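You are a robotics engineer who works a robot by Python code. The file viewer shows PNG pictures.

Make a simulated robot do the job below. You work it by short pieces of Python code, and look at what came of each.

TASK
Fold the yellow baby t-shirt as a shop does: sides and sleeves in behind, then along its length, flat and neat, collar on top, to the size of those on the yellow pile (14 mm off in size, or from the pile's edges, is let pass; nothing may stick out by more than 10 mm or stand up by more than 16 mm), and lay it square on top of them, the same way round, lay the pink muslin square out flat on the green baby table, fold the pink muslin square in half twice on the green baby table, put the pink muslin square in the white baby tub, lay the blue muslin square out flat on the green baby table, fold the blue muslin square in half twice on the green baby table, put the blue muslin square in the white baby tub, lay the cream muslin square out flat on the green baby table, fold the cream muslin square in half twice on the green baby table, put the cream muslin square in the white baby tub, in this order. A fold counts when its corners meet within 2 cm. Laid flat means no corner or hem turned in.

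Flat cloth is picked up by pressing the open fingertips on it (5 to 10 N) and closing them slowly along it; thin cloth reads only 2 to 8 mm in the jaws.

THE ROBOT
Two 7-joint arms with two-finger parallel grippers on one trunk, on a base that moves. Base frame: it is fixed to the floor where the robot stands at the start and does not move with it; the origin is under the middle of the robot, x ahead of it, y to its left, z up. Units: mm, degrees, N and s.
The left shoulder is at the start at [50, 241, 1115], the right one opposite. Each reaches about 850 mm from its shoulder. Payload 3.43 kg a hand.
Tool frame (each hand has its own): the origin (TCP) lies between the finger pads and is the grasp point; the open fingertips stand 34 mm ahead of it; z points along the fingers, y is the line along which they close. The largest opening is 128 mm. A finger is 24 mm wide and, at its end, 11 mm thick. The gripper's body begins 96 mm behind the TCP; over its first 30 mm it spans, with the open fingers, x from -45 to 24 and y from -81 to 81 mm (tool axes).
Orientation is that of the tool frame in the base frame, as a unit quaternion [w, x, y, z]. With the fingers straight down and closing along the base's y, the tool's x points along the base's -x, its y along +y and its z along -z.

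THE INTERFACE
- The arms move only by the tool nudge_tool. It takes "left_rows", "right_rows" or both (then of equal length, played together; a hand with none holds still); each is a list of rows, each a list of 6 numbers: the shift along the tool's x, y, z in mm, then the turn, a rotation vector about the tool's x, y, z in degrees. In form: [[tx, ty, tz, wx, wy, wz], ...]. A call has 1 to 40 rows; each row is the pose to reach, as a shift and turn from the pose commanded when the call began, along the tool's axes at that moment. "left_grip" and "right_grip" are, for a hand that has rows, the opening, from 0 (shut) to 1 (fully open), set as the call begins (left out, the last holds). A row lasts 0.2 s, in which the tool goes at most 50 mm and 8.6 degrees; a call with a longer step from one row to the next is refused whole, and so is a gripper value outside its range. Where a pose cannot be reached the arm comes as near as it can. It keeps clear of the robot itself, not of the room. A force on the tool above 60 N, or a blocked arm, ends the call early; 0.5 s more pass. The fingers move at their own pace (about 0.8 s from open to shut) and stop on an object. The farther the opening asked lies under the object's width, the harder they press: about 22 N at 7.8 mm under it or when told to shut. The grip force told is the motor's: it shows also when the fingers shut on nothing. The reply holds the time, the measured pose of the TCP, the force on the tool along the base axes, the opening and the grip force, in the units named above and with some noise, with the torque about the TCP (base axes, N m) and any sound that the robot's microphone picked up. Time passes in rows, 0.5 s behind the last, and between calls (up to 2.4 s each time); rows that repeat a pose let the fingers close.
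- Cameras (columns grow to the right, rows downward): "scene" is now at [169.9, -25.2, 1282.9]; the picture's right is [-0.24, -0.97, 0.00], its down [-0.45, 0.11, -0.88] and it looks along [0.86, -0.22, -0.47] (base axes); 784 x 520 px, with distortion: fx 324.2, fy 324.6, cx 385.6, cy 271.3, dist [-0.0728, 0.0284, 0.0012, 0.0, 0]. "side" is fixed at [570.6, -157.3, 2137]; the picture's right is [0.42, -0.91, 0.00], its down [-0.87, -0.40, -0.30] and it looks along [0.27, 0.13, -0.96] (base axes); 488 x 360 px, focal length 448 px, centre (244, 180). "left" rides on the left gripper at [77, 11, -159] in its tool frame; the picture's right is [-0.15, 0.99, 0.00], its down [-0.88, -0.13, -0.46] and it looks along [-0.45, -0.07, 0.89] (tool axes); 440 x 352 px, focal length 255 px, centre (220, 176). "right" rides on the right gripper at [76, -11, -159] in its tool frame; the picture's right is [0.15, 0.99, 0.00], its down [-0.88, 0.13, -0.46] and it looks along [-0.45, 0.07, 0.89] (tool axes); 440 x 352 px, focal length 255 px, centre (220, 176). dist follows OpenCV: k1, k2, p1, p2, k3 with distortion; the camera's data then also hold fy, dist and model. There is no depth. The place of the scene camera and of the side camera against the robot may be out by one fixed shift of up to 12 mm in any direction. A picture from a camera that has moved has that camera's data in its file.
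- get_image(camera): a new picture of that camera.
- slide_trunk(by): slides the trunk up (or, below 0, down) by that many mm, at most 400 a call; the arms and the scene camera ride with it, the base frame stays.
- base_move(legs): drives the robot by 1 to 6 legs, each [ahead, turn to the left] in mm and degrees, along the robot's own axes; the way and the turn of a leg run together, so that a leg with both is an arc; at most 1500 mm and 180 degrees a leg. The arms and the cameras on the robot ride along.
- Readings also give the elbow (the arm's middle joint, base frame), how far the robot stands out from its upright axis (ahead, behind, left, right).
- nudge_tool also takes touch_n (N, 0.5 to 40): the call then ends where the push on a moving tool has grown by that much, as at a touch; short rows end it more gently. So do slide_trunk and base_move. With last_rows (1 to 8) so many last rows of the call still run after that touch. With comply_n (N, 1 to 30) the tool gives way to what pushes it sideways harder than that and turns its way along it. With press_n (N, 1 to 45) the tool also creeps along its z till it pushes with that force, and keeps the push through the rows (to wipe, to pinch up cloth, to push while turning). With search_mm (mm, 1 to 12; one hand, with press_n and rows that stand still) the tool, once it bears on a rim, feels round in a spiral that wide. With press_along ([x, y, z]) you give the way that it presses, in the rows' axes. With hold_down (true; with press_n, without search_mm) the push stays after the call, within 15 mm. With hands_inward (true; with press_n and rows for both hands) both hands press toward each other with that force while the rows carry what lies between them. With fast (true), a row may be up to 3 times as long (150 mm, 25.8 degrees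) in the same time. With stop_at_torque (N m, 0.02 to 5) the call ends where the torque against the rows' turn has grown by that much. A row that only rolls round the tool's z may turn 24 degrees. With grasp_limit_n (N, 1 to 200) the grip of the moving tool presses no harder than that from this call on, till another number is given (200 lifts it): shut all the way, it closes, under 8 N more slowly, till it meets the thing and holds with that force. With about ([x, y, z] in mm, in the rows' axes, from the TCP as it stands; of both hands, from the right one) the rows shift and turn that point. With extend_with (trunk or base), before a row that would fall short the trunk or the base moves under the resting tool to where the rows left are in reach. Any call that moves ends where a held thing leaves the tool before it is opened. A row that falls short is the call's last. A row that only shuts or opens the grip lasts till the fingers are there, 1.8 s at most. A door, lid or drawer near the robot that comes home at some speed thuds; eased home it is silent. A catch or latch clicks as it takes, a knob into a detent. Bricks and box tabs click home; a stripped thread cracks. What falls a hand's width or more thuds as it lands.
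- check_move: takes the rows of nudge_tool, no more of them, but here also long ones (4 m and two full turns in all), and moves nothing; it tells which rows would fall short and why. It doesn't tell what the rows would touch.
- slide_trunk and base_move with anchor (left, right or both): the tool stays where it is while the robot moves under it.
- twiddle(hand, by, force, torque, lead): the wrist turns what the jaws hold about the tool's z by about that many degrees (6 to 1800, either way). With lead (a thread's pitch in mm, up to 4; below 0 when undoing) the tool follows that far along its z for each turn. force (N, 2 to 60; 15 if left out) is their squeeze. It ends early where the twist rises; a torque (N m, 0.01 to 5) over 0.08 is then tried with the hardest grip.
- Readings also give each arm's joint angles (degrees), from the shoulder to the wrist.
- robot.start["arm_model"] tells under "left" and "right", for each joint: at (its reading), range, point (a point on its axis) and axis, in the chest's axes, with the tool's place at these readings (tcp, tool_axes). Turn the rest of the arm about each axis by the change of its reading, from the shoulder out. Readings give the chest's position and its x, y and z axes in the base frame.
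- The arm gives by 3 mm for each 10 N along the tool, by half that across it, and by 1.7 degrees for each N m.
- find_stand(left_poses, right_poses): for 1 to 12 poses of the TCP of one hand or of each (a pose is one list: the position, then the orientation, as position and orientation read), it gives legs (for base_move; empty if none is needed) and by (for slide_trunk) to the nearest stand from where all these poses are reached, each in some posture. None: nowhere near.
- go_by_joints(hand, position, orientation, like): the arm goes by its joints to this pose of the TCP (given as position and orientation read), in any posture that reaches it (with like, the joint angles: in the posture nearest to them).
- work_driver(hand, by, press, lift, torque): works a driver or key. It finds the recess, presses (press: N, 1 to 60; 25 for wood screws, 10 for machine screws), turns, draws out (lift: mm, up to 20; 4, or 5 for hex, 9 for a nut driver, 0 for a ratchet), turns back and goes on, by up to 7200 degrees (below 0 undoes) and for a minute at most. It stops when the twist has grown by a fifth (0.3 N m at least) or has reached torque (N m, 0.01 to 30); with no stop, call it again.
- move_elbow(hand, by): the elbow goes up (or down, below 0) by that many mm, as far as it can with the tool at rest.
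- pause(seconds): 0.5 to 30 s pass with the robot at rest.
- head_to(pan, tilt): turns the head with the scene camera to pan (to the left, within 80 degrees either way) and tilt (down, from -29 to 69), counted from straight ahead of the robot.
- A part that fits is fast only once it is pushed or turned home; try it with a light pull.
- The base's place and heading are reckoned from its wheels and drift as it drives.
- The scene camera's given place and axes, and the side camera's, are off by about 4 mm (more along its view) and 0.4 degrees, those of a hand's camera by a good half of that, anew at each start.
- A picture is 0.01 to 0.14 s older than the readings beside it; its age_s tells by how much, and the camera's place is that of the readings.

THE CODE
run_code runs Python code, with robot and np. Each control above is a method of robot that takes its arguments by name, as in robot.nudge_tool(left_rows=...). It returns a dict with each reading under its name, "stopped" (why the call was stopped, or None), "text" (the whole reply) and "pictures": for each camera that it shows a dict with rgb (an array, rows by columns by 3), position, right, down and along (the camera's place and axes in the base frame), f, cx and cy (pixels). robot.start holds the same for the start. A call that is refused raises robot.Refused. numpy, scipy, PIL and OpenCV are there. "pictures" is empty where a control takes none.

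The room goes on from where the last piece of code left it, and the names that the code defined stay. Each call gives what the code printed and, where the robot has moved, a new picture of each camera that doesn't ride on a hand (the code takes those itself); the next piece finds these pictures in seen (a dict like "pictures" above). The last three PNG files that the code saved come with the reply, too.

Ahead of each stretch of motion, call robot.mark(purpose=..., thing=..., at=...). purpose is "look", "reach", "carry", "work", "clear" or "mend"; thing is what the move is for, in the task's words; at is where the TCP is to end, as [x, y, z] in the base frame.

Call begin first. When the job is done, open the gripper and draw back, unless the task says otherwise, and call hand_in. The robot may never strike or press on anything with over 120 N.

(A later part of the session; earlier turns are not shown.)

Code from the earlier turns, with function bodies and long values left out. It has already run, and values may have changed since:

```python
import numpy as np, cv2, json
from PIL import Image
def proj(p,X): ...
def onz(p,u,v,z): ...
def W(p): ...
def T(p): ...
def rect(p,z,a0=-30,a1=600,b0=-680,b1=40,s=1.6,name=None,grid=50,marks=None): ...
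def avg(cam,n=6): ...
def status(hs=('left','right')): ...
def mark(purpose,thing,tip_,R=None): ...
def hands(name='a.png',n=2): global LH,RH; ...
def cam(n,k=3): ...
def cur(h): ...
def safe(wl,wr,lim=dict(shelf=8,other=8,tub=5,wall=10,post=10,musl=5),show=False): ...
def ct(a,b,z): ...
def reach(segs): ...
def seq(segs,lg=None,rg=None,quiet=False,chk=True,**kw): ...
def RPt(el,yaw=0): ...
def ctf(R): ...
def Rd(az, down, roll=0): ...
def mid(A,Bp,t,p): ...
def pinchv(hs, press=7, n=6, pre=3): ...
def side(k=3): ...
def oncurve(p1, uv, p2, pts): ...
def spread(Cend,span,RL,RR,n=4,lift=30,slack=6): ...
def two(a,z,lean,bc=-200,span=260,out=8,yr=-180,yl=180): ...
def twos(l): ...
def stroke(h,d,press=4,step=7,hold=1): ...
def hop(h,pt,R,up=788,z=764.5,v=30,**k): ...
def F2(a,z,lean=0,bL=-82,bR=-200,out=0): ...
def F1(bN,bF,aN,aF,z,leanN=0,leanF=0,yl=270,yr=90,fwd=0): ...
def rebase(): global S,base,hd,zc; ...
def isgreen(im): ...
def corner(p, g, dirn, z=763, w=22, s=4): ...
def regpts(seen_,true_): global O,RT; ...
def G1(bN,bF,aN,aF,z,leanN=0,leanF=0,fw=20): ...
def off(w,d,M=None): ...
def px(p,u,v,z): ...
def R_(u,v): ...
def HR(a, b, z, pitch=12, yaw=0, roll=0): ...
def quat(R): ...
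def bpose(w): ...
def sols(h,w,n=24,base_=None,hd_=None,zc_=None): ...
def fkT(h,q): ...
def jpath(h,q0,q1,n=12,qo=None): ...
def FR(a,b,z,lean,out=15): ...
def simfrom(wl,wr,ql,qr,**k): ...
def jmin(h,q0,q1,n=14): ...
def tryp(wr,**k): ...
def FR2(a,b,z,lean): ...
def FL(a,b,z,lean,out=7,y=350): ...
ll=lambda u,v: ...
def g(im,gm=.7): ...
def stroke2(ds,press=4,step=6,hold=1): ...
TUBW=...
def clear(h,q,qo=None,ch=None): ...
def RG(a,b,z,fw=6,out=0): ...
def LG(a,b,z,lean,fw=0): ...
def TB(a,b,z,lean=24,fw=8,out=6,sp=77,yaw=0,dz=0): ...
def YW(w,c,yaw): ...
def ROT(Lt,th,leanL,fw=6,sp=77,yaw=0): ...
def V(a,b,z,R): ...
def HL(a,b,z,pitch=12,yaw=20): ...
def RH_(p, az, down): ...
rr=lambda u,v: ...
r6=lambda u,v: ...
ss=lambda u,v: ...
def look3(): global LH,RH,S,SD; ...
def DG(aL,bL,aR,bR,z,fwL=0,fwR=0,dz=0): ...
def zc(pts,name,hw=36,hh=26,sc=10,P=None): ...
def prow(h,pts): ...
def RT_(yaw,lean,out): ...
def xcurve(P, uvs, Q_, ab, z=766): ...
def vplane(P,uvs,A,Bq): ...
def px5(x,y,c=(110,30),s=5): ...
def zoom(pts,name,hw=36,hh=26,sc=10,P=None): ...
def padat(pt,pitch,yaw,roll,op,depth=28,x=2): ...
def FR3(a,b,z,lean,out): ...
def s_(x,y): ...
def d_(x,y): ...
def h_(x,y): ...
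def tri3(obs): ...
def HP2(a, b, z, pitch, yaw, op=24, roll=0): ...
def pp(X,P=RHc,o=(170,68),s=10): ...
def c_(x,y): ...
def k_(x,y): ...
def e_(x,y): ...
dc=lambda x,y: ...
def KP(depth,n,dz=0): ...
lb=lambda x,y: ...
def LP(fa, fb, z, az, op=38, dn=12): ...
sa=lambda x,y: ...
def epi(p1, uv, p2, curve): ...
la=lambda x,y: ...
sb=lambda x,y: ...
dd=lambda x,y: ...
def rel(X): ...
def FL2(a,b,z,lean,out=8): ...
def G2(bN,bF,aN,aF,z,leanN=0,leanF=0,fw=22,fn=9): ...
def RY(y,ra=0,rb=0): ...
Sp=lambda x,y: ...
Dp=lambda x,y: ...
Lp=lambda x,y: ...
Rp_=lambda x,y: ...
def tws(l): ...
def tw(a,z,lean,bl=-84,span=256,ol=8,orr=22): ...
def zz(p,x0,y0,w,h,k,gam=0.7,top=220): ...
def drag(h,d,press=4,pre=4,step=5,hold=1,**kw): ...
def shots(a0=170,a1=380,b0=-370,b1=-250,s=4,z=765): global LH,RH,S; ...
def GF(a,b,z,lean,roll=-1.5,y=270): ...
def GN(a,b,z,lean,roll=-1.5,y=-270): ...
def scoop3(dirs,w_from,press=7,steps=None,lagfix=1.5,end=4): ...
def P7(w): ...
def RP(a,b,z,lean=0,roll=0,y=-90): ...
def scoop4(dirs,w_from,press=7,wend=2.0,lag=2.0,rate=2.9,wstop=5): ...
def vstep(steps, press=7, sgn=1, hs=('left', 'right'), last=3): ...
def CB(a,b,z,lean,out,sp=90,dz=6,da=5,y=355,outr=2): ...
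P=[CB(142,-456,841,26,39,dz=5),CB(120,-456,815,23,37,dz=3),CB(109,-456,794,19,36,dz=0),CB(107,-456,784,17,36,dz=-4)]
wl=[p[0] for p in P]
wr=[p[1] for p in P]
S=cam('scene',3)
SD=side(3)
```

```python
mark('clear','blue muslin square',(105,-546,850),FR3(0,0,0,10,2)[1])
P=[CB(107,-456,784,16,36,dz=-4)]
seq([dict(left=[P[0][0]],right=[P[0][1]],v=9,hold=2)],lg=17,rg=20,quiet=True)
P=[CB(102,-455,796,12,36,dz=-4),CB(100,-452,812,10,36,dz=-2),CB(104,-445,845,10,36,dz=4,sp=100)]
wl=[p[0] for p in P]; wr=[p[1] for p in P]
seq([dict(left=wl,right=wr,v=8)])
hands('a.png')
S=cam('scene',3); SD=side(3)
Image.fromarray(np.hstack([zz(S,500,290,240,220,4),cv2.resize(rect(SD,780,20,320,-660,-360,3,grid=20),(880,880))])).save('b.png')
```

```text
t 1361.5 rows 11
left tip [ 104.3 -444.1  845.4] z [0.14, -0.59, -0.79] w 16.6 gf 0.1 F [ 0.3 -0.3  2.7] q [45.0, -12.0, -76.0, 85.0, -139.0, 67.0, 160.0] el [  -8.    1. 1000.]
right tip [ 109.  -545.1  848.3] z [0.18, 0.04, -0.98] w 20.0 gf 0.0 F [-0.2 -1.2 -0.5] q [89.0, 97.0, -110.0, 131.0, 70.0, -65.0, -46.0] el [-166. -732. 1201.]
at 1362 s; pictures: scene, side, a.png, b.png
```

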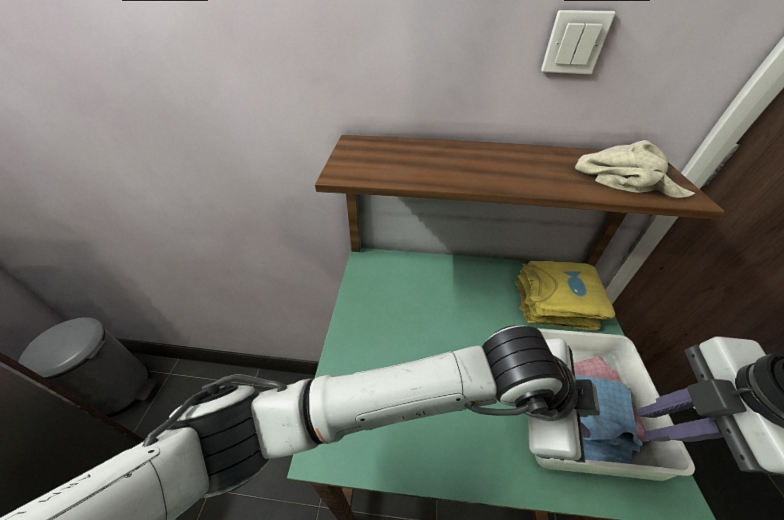

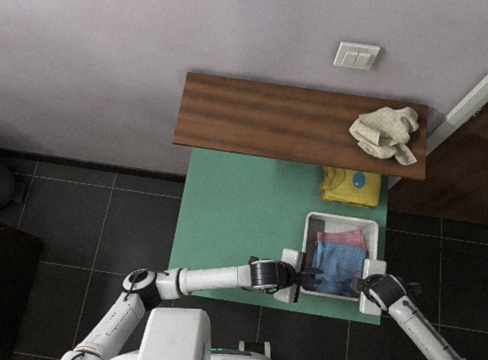

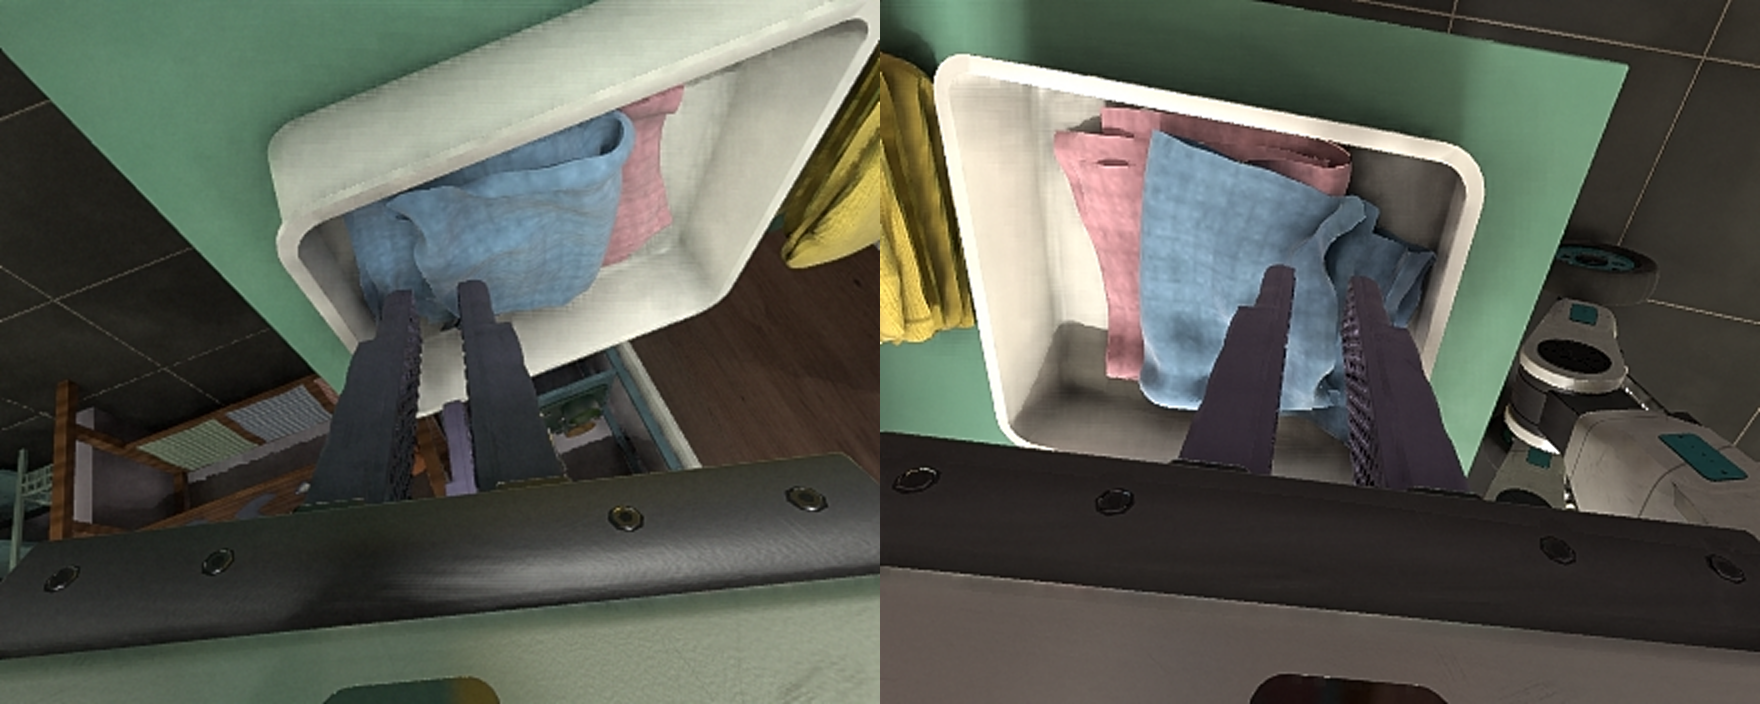

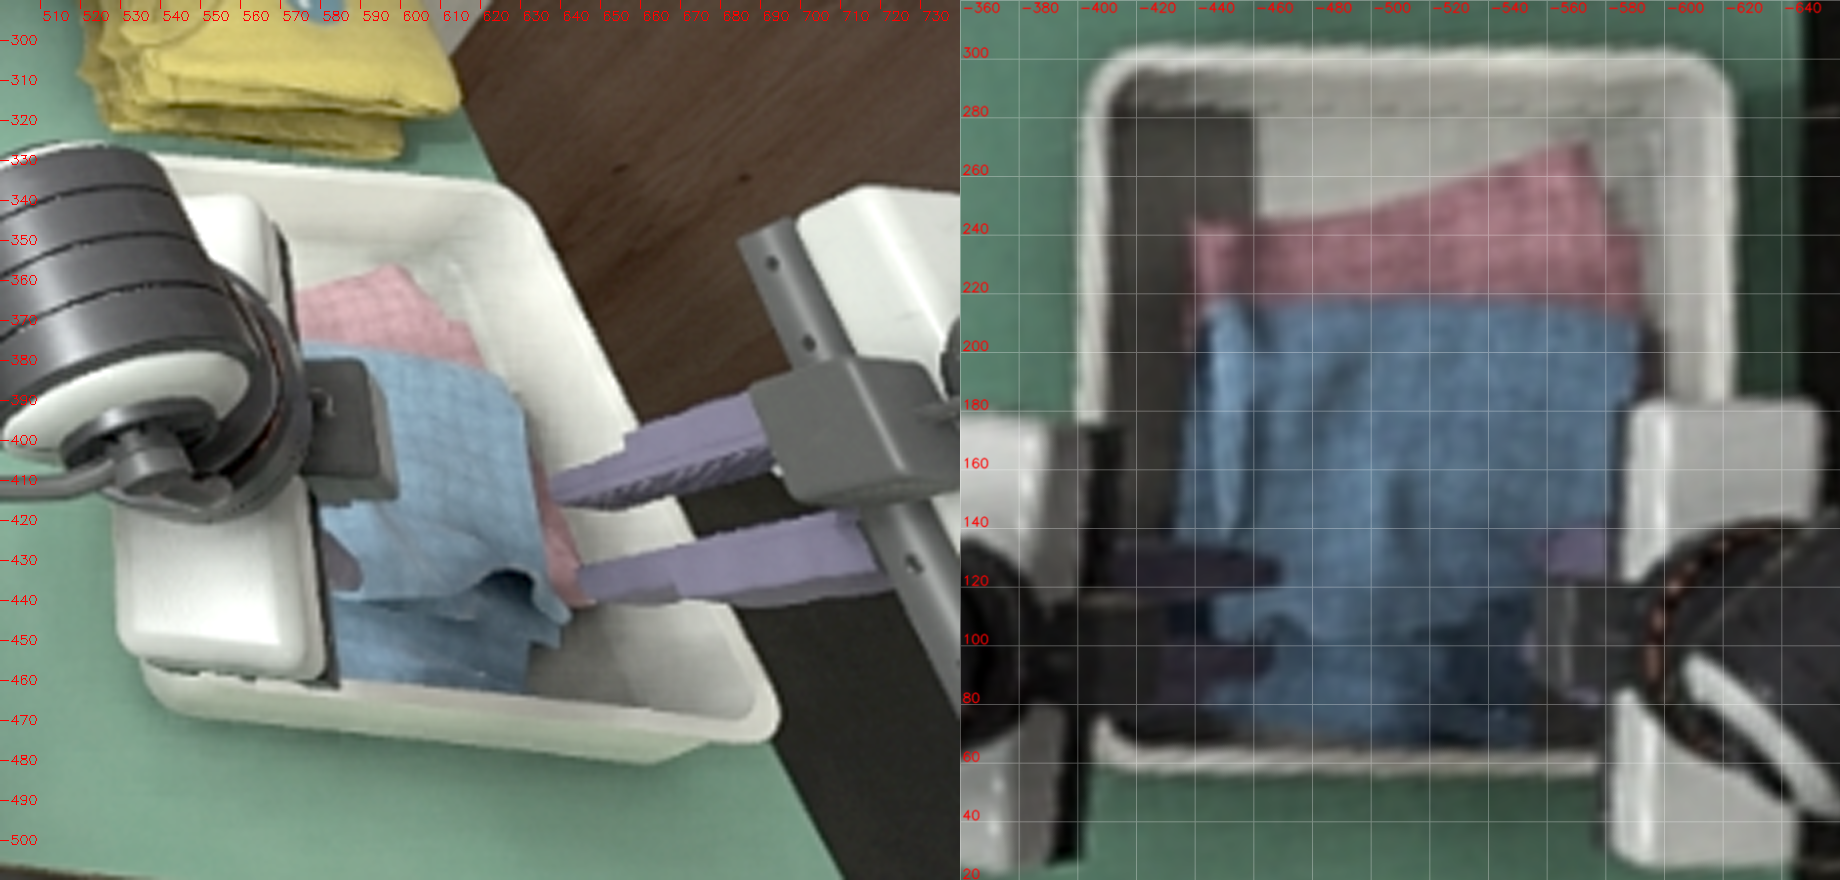

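```python
RH=avg('right',8); LH=avg('left',8); S=cam('scene',6)
Image.fromarray(np.hstack([zz(RH,170,60,130,170,6,0.6,200),zz(S,570,385,90,85,12,0.7,220)])).save('a.png')
Image.fromarray(zz(LH,150,40,200,140,7,0.7,220)).save('b.png')
```

```text
at 1362 s; pictures: a.png, b.png
```

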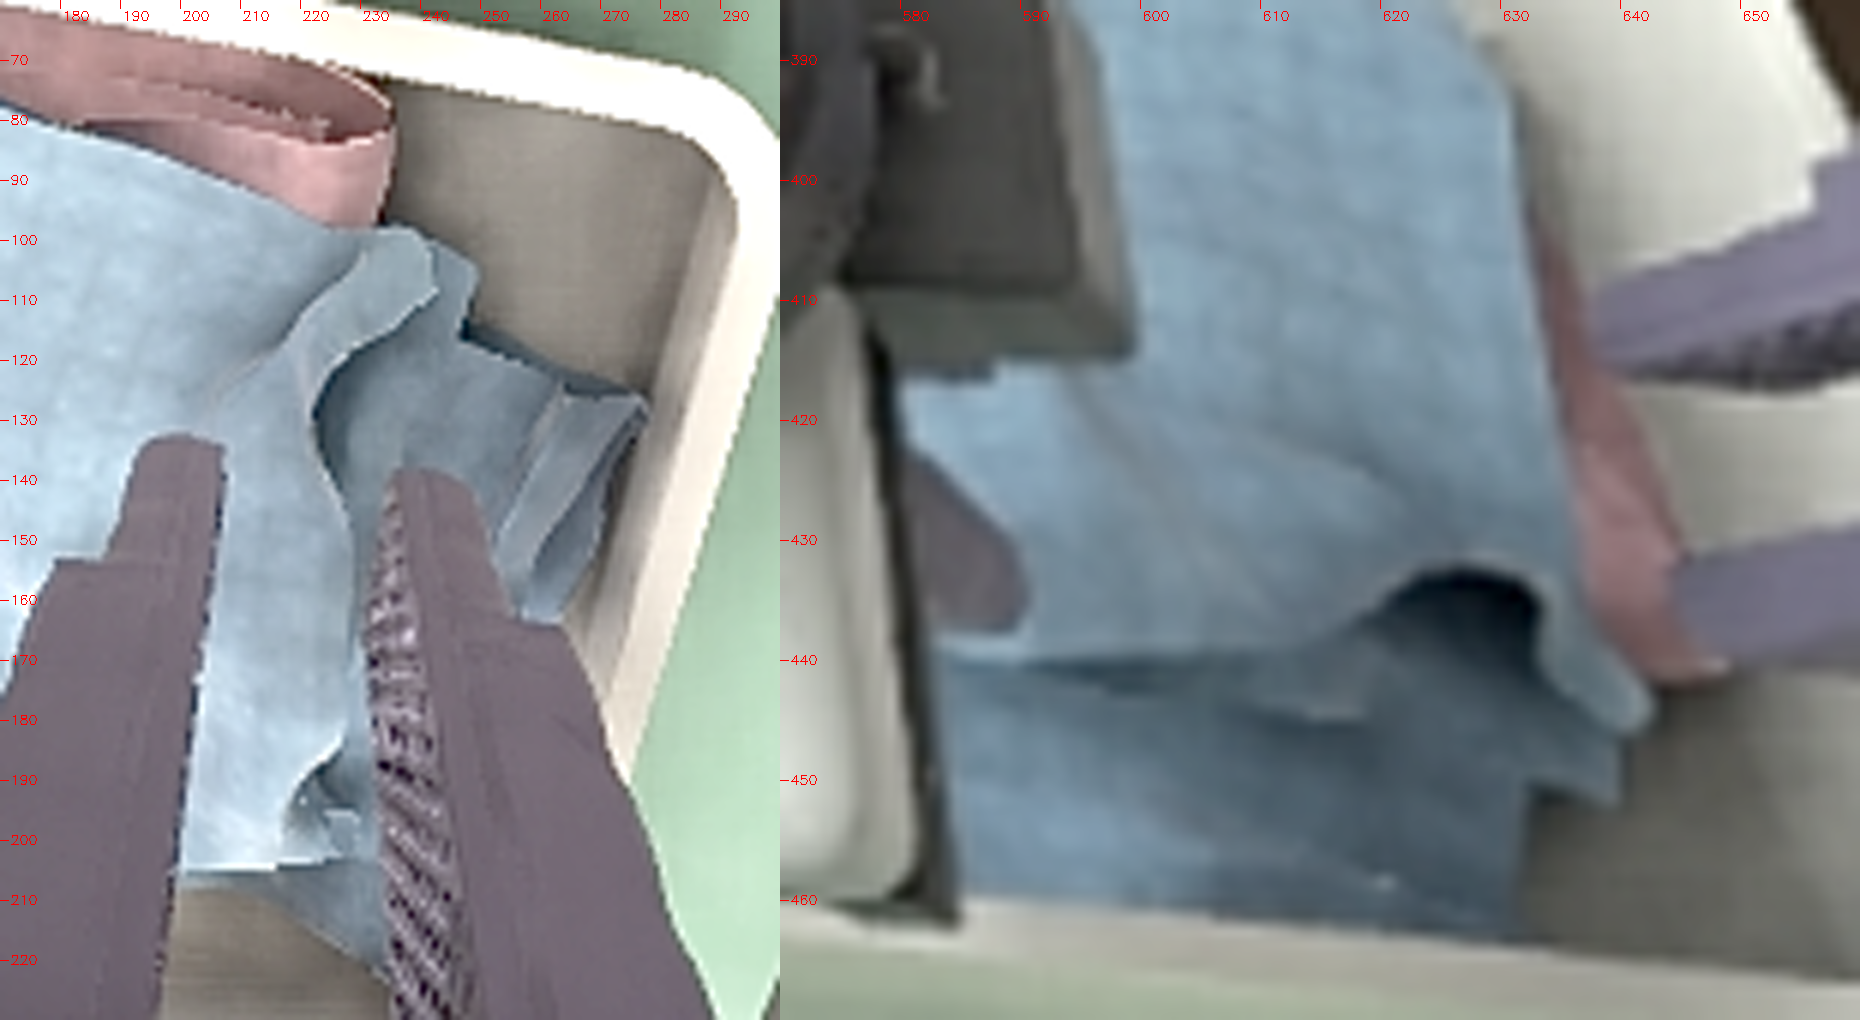

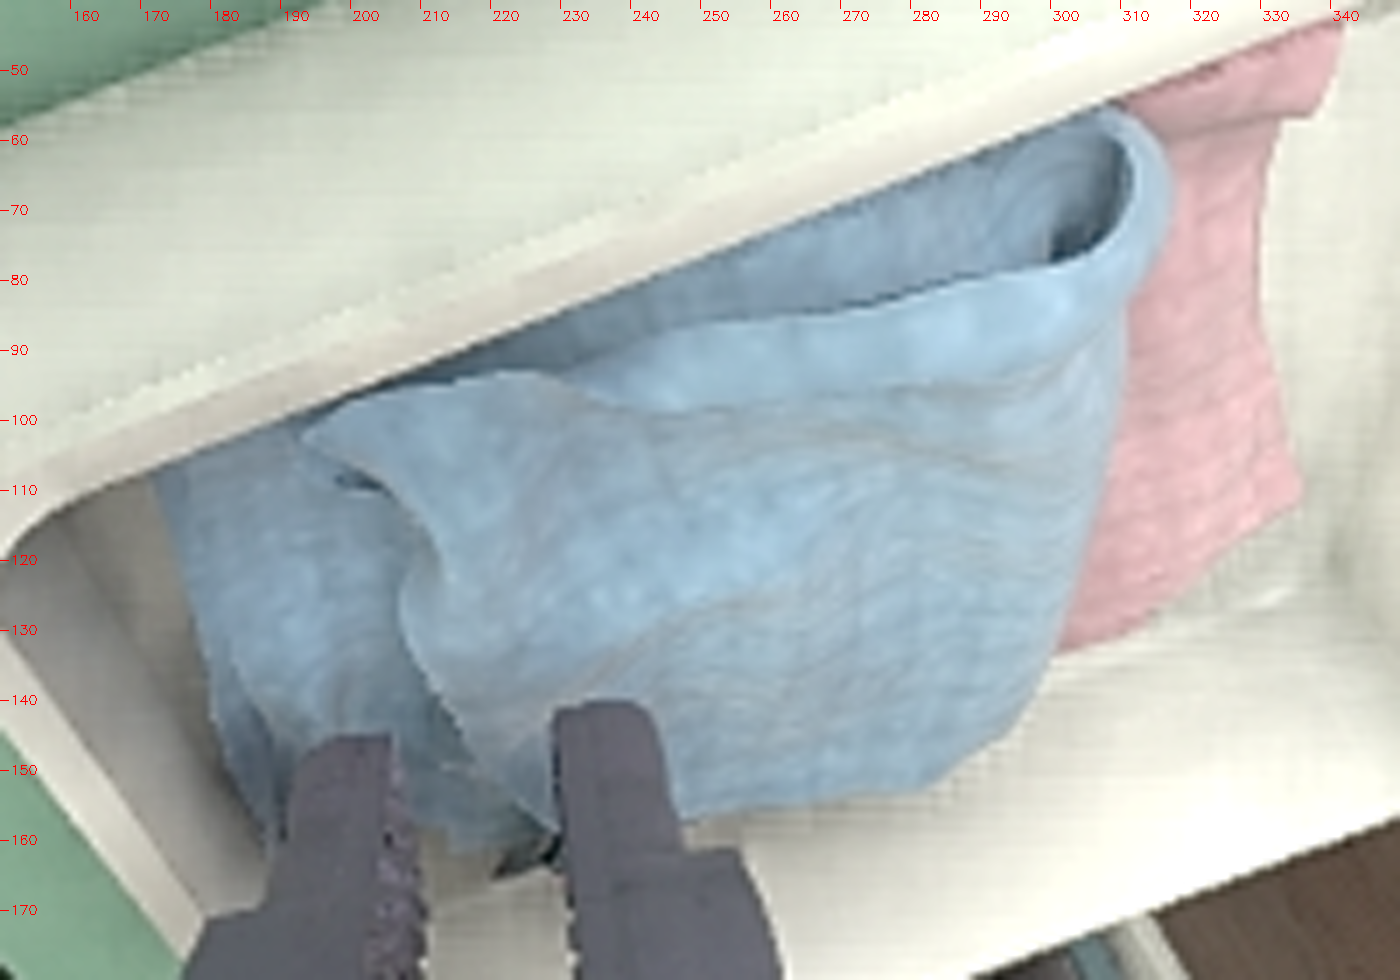

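```python
print('top corner',tri3([(S,(642.5,444)),(RH,(239,99))]),tri3([(S,(640,446)),(RH,(243,108))]))
print('2nd corner',tri3([(S,(639.5,452)),(RH,(250,105))]))
print('arch top',tri3([(S,(627,431.5)),(RH,(222,128))]))
print('notch',tri3([(S,(632,450)),(RH,(247,116))]))
for uv in [(276,126),(279,129),(264,126),(263,163)]: print('low',uv,T(onz(RH,*uv,768)).round(),T(onz(RH,*uv,776)).round())
print('top hem mid',T(onz(RH,229,160,785)).round(),T(onz(S,600,440,785)).round(),T(onz(S,600,440,775)).round())
print('top spine end',tri3([(LH,(193,102)),(RH,(229,203))]))
print('fold right',tri3([(S,(630.5,391)),(RH,(137,65))]))
```

```text
top corner (array([ 105.8, -575.5,  781.1]), [1.5, 1.5]) (array([ 100.7, -568. ,  783.9]), [0.9, 0.9])
2nd corner (array([  94.7, -570. ,  774.1]), [1.0, 1.0])
arch top (array([ 117. , -547.6,  796.1]), [0.6, 0.6])
notch (array([  96. , -558.5,  774.9]), [0.5, 0.5])
low (276, 126) [  64. -552.  768.] [  65. -554.  776.]
low (279, 129) [  61. -549.  768.] [  61. -552.  776.]
low (264, 126) [  77. -549.  768.] [  77. -552.  776.]
low (263, 163) [  68. -507.  768.] [  69. -510.  776.]
top hem mid [ 106. -510.  785.] [ 103. -505.  785.] [ 107. -511.  775.]
top spine end (array([  97.8, -448.7,  777.4]), [0.8, 0.8])
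fold right (array([ 201.3, -591. ,  789.1]), [7.8, 7.8])
at 1362 s; pictures: none, as the robot has not moved
```

```python
mark('mend','blue muslin square',(101,-577,794),FR3(0,0,0,-10,-2)[1])
wl=[FL(108,-425,875,8,34,352),FL(115,-330,900,4,26,350),FL(120,-200,905,0,18,345)]
wr=[FR3(104,-562,838,2,0),FR3(102,-575,815,-7,-2),FR3(101,-577,796,-10,-2)]
safe(wl,wr,lim=dict(shelf=8,other=8,tub=1),show=True)
print(reach([dict(left=wl,right=wr,v=20)]))
```

```text
0 0.0 e 0.0 0.0 [  46  -11  -76   85 -138   66  160] [ 34  98 -59 131  72 -59 -44] [207, 244, 19, 72, 399, 450, 210, 78]
0 1.0 e 0.0 0.0 [  53  -10  -77   88 -130   70  162] [  9  93 -32 123  78 -68 -49] [187, 225, 17, 75, 389, 435, 212, 114]
1 1.0 e 0.0 0.0 [  65    2  -78   98 -115   77  164] [ 46  84 -68 113  80 -79 -54] [165, 200, 12, 50, 364, 394, 185, 183]
2 1.0 e 0.0 0.0 [ 84  20 -92 107 -94  70 156] [ 49  81 -73 109  80 -80 -56] [152, 187, 11, 30, 356, 353, 168, 309]
{'shelf': 152.0, 'musl': 187.0, 'tub': 11.0, 'table': 30.0, 'wall': 356.0, 'post': 353.0, 'pile': 168.0, 'other': 78.0}
(16, 'every row is in reach')
at 1362 s; pictures: scene, side
```

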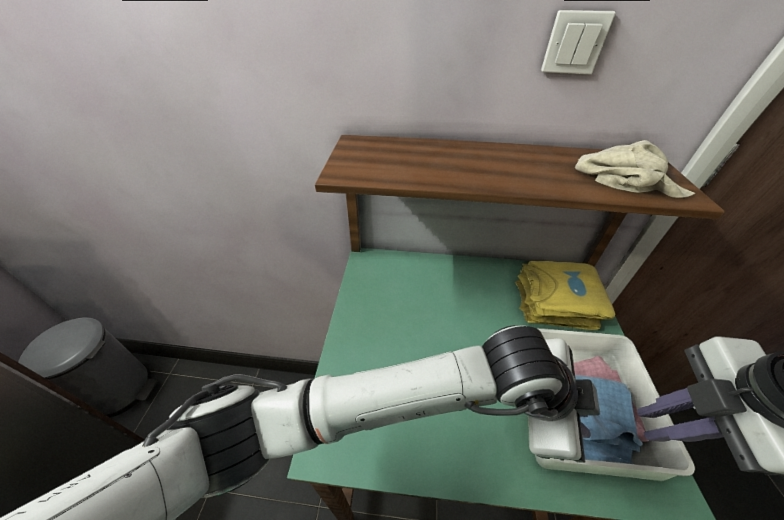

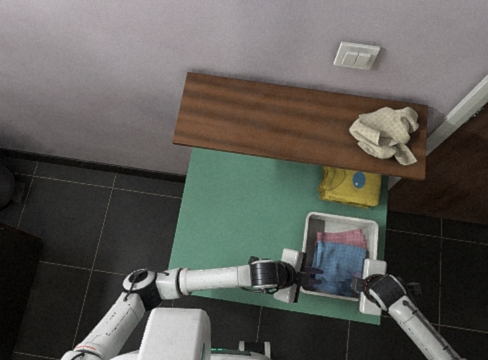

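```python
wl=[FL(108,-425,875,8,34,350),FL(115,-330,900,4,26,345),FL(120,-200,905,0,18,340)]
seq([dict(left=wl,right=wr,v=22)],rg=0)
RH=avg('right',8); S=cam('scene',6)
Image.fromarray(np.hstack([zz(RH,160,60,140,140,6,0.6,200),zz(S,560,370,120,105,8,0.7,220)])).save('a.png')
```

```text
t 1364.8 rows 14
left tip [ 120.2 -199.5  905. ] z [0.0, -0.31, -0.95] w 16.6 gf 0.0 F [-0.2 -1.   2.2] q [57.0, 15.0, -63.0, 107.0, -112.0, 96.0, 144.0] el [  22.  146. 1050.]
right tip [ 101.1 -577.2  795.5] z [-0.18, -0.04, -0.98] w 0.0 gf 17.4 F [-1.4 -0.1  1.1] q [84.0, 80.0, -111.0, 108.0, 84.0, -74.0, -55.0] el [ -78. -714. 1193.]
at 1365 s; pictures: scene, side, a.png
```

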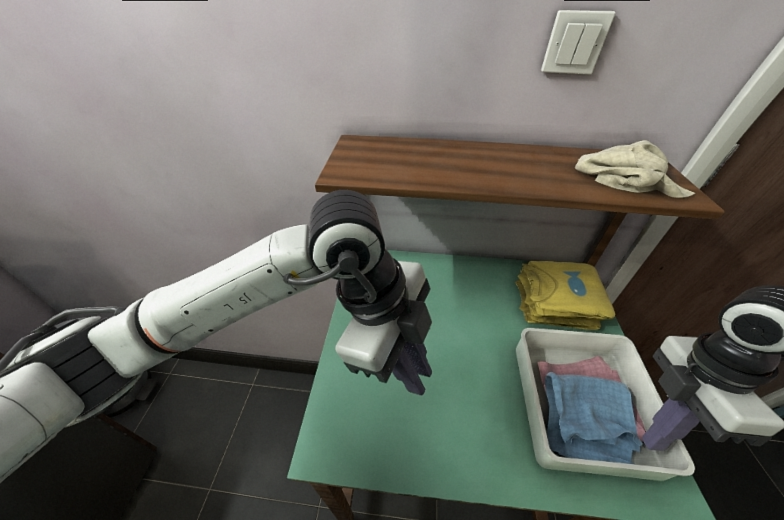

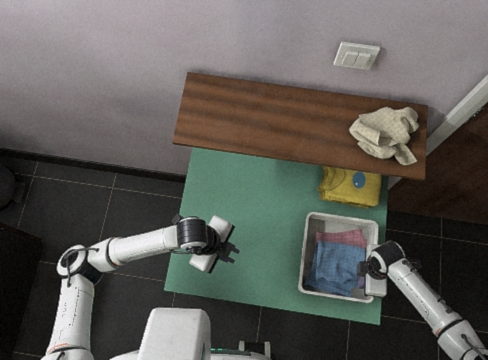

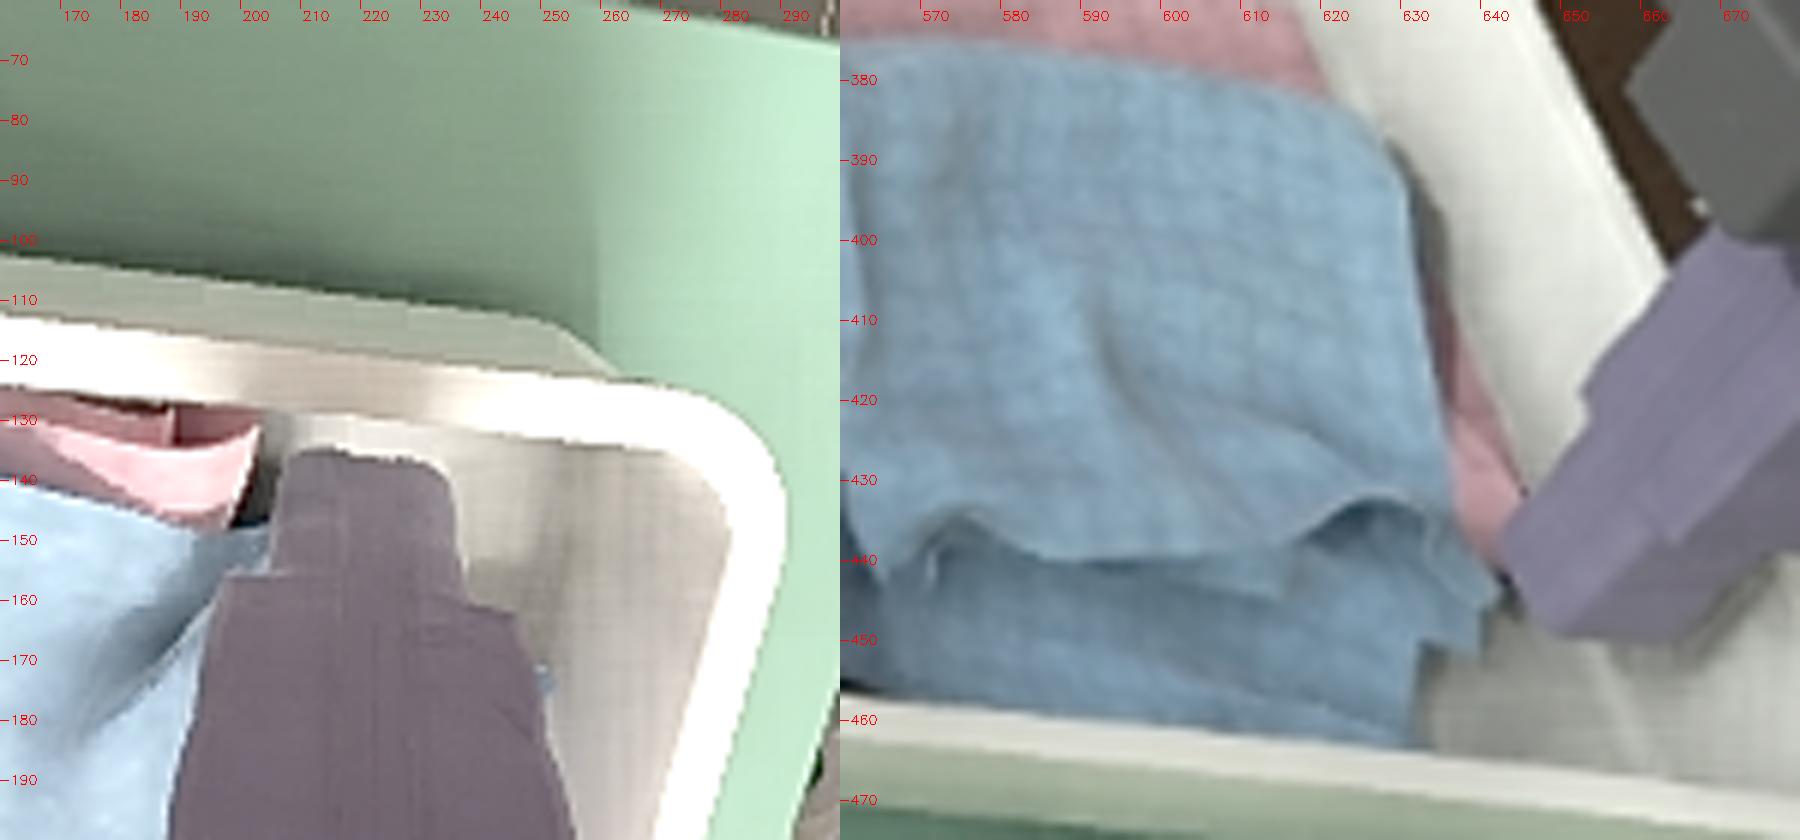

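```python
p,R=cur('right')
for dz in (0,-13,-21,-29):
    print(dz,[proj(S,W(p+R@np.array([sx*12,sy*11,0])+[0,0,dz])).round(1).tolist() for sx in (-1,1) for sy in(-1,1)])
print(R.round(2))
print('pink corner',T(onz(RH,203,131,779)).round(1),'blue right hem',T(onz(RH,198,148,782)).round(1),T(onz(RH,204,147,782)).round(1),T(onz(RH,170,142,784)).round(1))
print(T(onz(RH,251,172,768)).round(1))
```

```text
0 [[[638.0, 435.9]], [[645.5, 449.7]], [[653.4, 437.1]], [[661.5, 451.0]]]
-13 [[[633.6, 438.6]], [[640.7, 452.1]], [[648.6, 439.8]], [[656.4, 453.5]]]
-21 [[[630.9, 440.2]], [[637.9, 453.6]], [[645.8, 441.3]], [[653.4, 454.9]]]
-29 [[[628.3, 441.7]], [[635.1, 455.1]], [[643.0, 442.9]], [[650.4, 456.3]]]
[[ 0.  -1.  -0.2]
 [-1.   0.  -0. ]
 [ 0.   0.2 -1. ]]
pink corner [ 115.  -588.2  779. ] blue right hem [ 118.  -573.8  782. ] [ 112.9 -575.2  782. ] [ 141.8 -577.9  784. ]
[  60.5 -547.9  768. ]
at 1365 s; pictures: none, as the robot has not moved
```

```python
print('floor edge',T(onz(RH,255,150,765)).round(1),'rim',T(onz(RH,281,155,825)).round(1),T(onz(RH,275,178,825)).round(1))
```

```text
floor edge [  60.  -570.2  765. ] rim [  62.9 -588.6  825. ] [  62.9 -569.7  825. ]
at 1365 s; pictures: none, as the robot has not moved
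```

```python
seq([dict(right=[FR3(102,-572,787,-12,-2),FR3(102.5,-572,770,-13,-2)],v=7)],quiet=True)
status(['right'])
drag('right',(-24,4),press=4,pre=4,step=4)
RH=avg('right',8); S=cam('scene',6)
Image.fromarray(np.hstack([zz(RH,150,60,140,140,6,0.6,200),zz(S,560,370,120,105,8,0.7,220)])).save('a.png')
```

```text
right tip [ 103.3 -572.2  770.3] z [-0.22, -0.04, -0.97] w 0.0 gf 17.1 F [-2.  -0.3  1.6] q [84.0, 75.0, -116.0, 103.0, 86.0, -71.0, -55.0] el [ -52. -704. 1188.]
t 1369.3
right tip [  78.9 -568.   769.3] z [-0.22, -0.04, -0.97] w 0.0 gf 17.6 F [ 0.2 -0.4  4.4] q [83.0, 78.0, -116.0, 109.0, 84.0, -71.0, -52.0] el [ -69. -710. 1188.]
at 1369 s; pictures: scene, side, a.png
```

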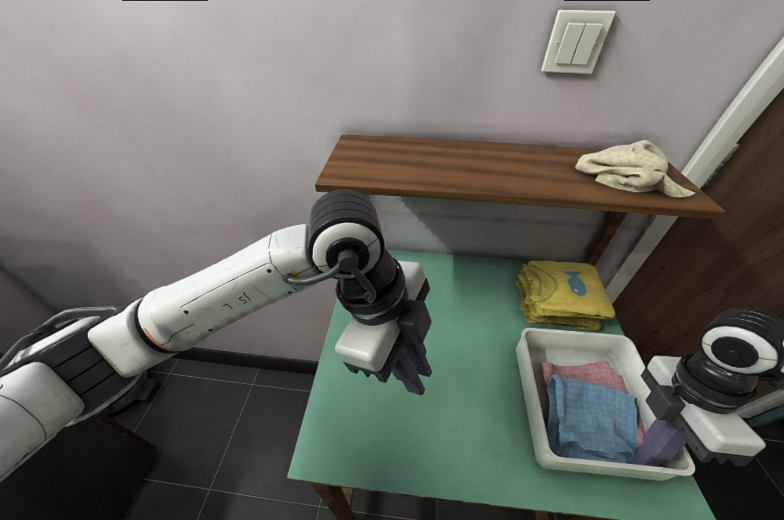

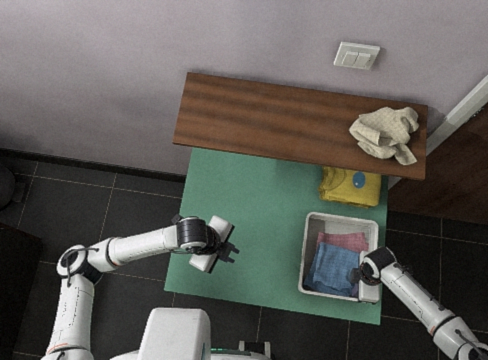

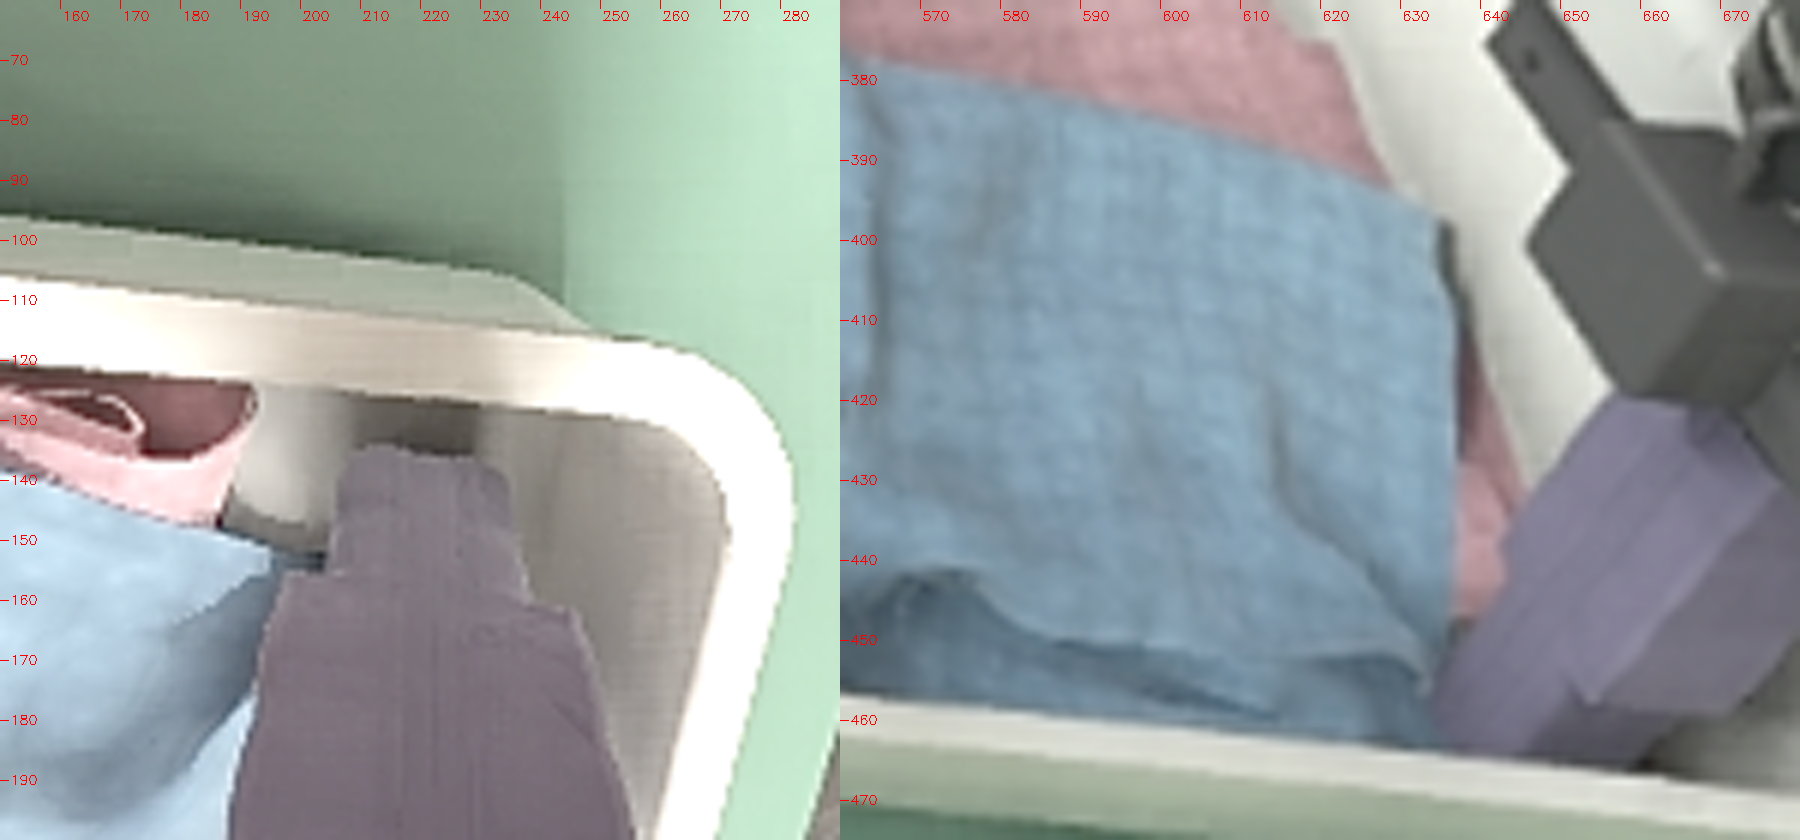

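```python
mark('clear','blue muslin square',(125,-535,860),FR3(0,0,0,0,0)[1])
seq([dict(right=[FR3(81,-568,785,-13,-2),FR3(100,-556,825,-8,-1),FR3(125,-535,862,0,0)],v=14)],rg=None)
RH=avg('right',8); S=cam('scene',6)
Image.fromarray(np.hstack([zz(RH,100,30,240,200,4,0.6,200),zz(S,530,345,130,125,7,0.7,220)[:800]])).save('a.png')
```

```text
t 1371.7 rows 10
right tip [ 125.1 -535.8  862.4] z [-0.01, 0.01, -1.0] w 0.0 gf 17.3 F [-1.4 -1.1  0. ] q [91.0, 85.0, -106.0, 121.0, 83.0, -77.0, -47.0] el [-100. -721. 1203.]
at 1372 s; pictures: scene, side, a.png
```

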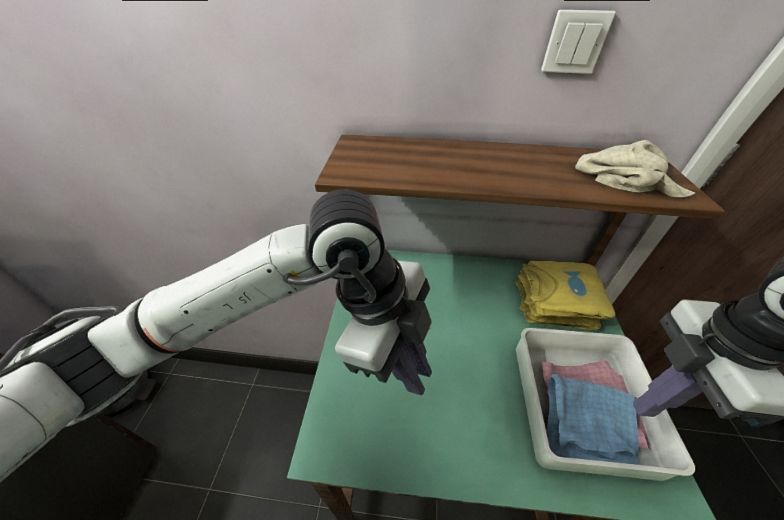

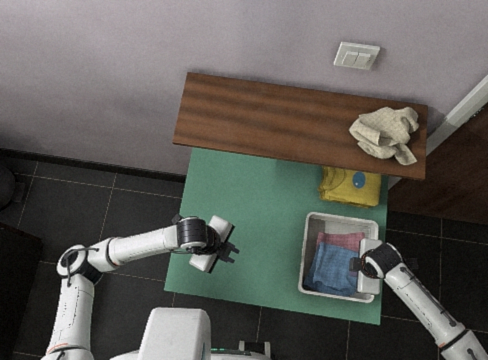

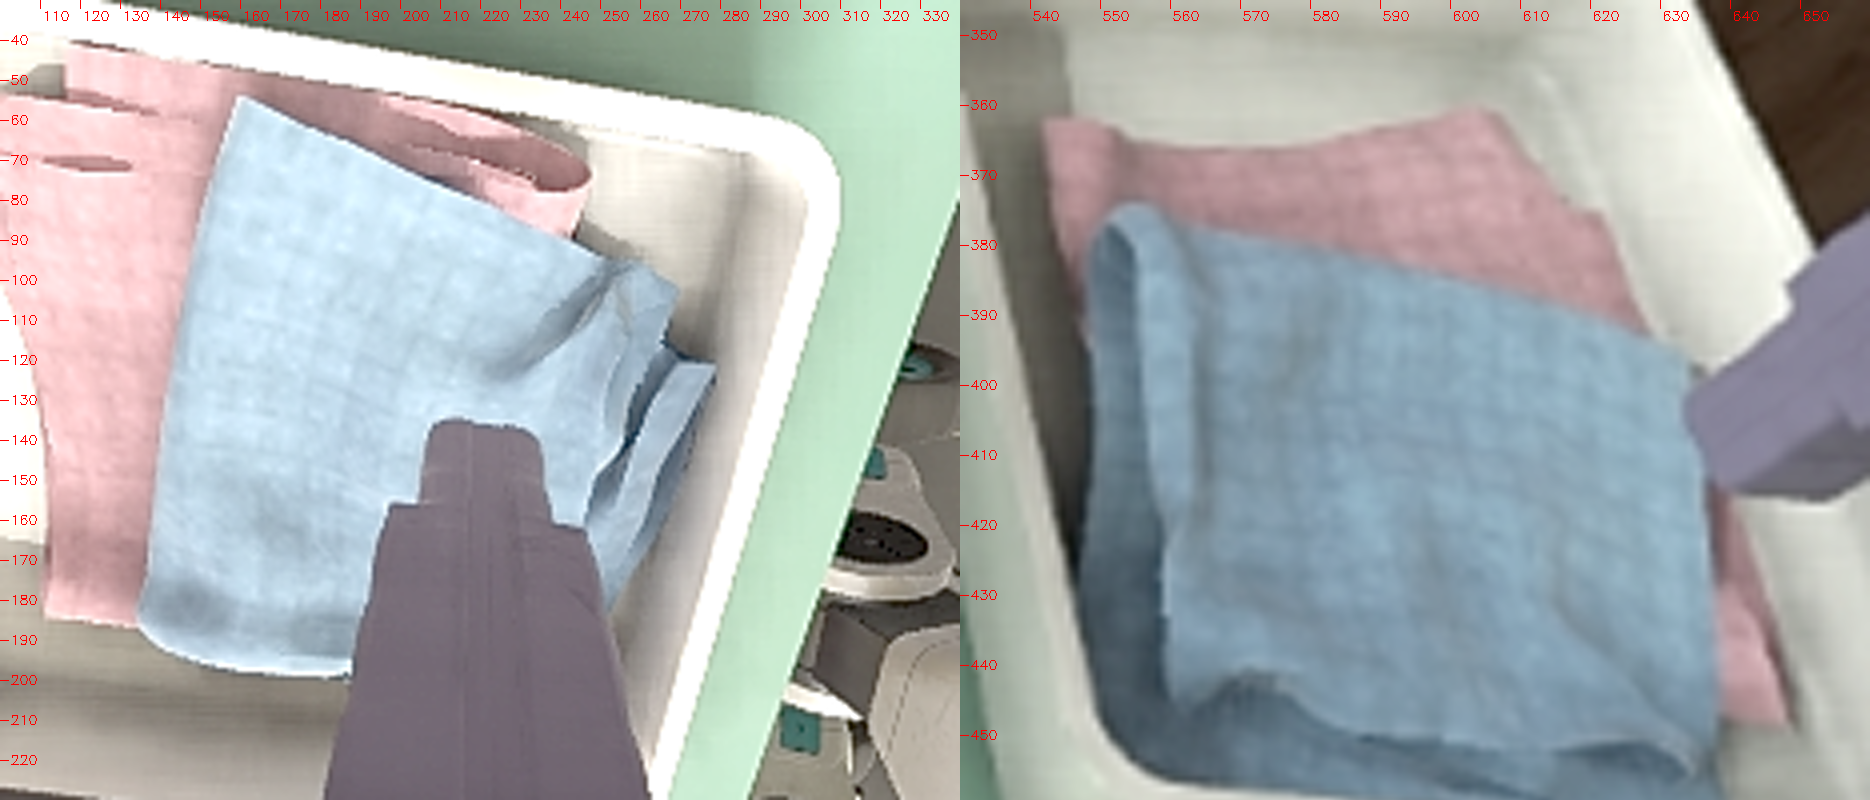

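```python
Image.fromarray(zz(RH,225,80,70,90,12,0.9,255)).save('a.png')
for n,uv,z in [('top',(258,96),776),('2nd',(269,102),770),('3rd',(278,121),772),('4th',(279,124),768)]: print(n,T(onz(RH,*uv,z)).round(1))
```

```text
top [  89.2 -569.6  776. ]
2nd [  74.8 -564.1  770. ]
3rd [  60.2 -545.4  772. ]
4th [  57.1 -541.2  768. ]
at 1372 s; pictures: a.png
```

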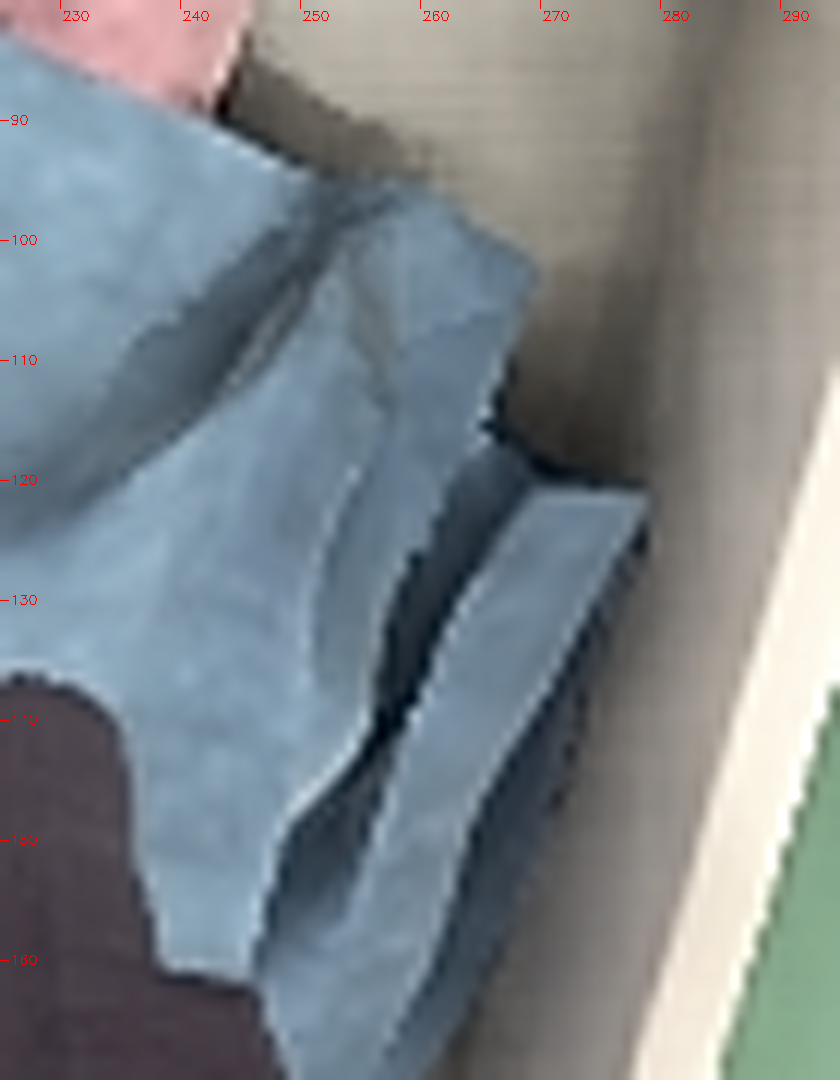

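```python
S=cam('scene',8); SD=side(8)
Image.fromarray(np.hstack([zz(S,565,130,150,90,8,1.0,255),zz(SD,340,95,90,72,10,1.0,255)])).save('a.png')
Image.fromarray(np.hstack([rect(p,1072,340,560,-680,-430,3.6,grid=20) for p in (S,SD)])).save('b.png')
```

```text
at 1372 s; pictures: b.png
```

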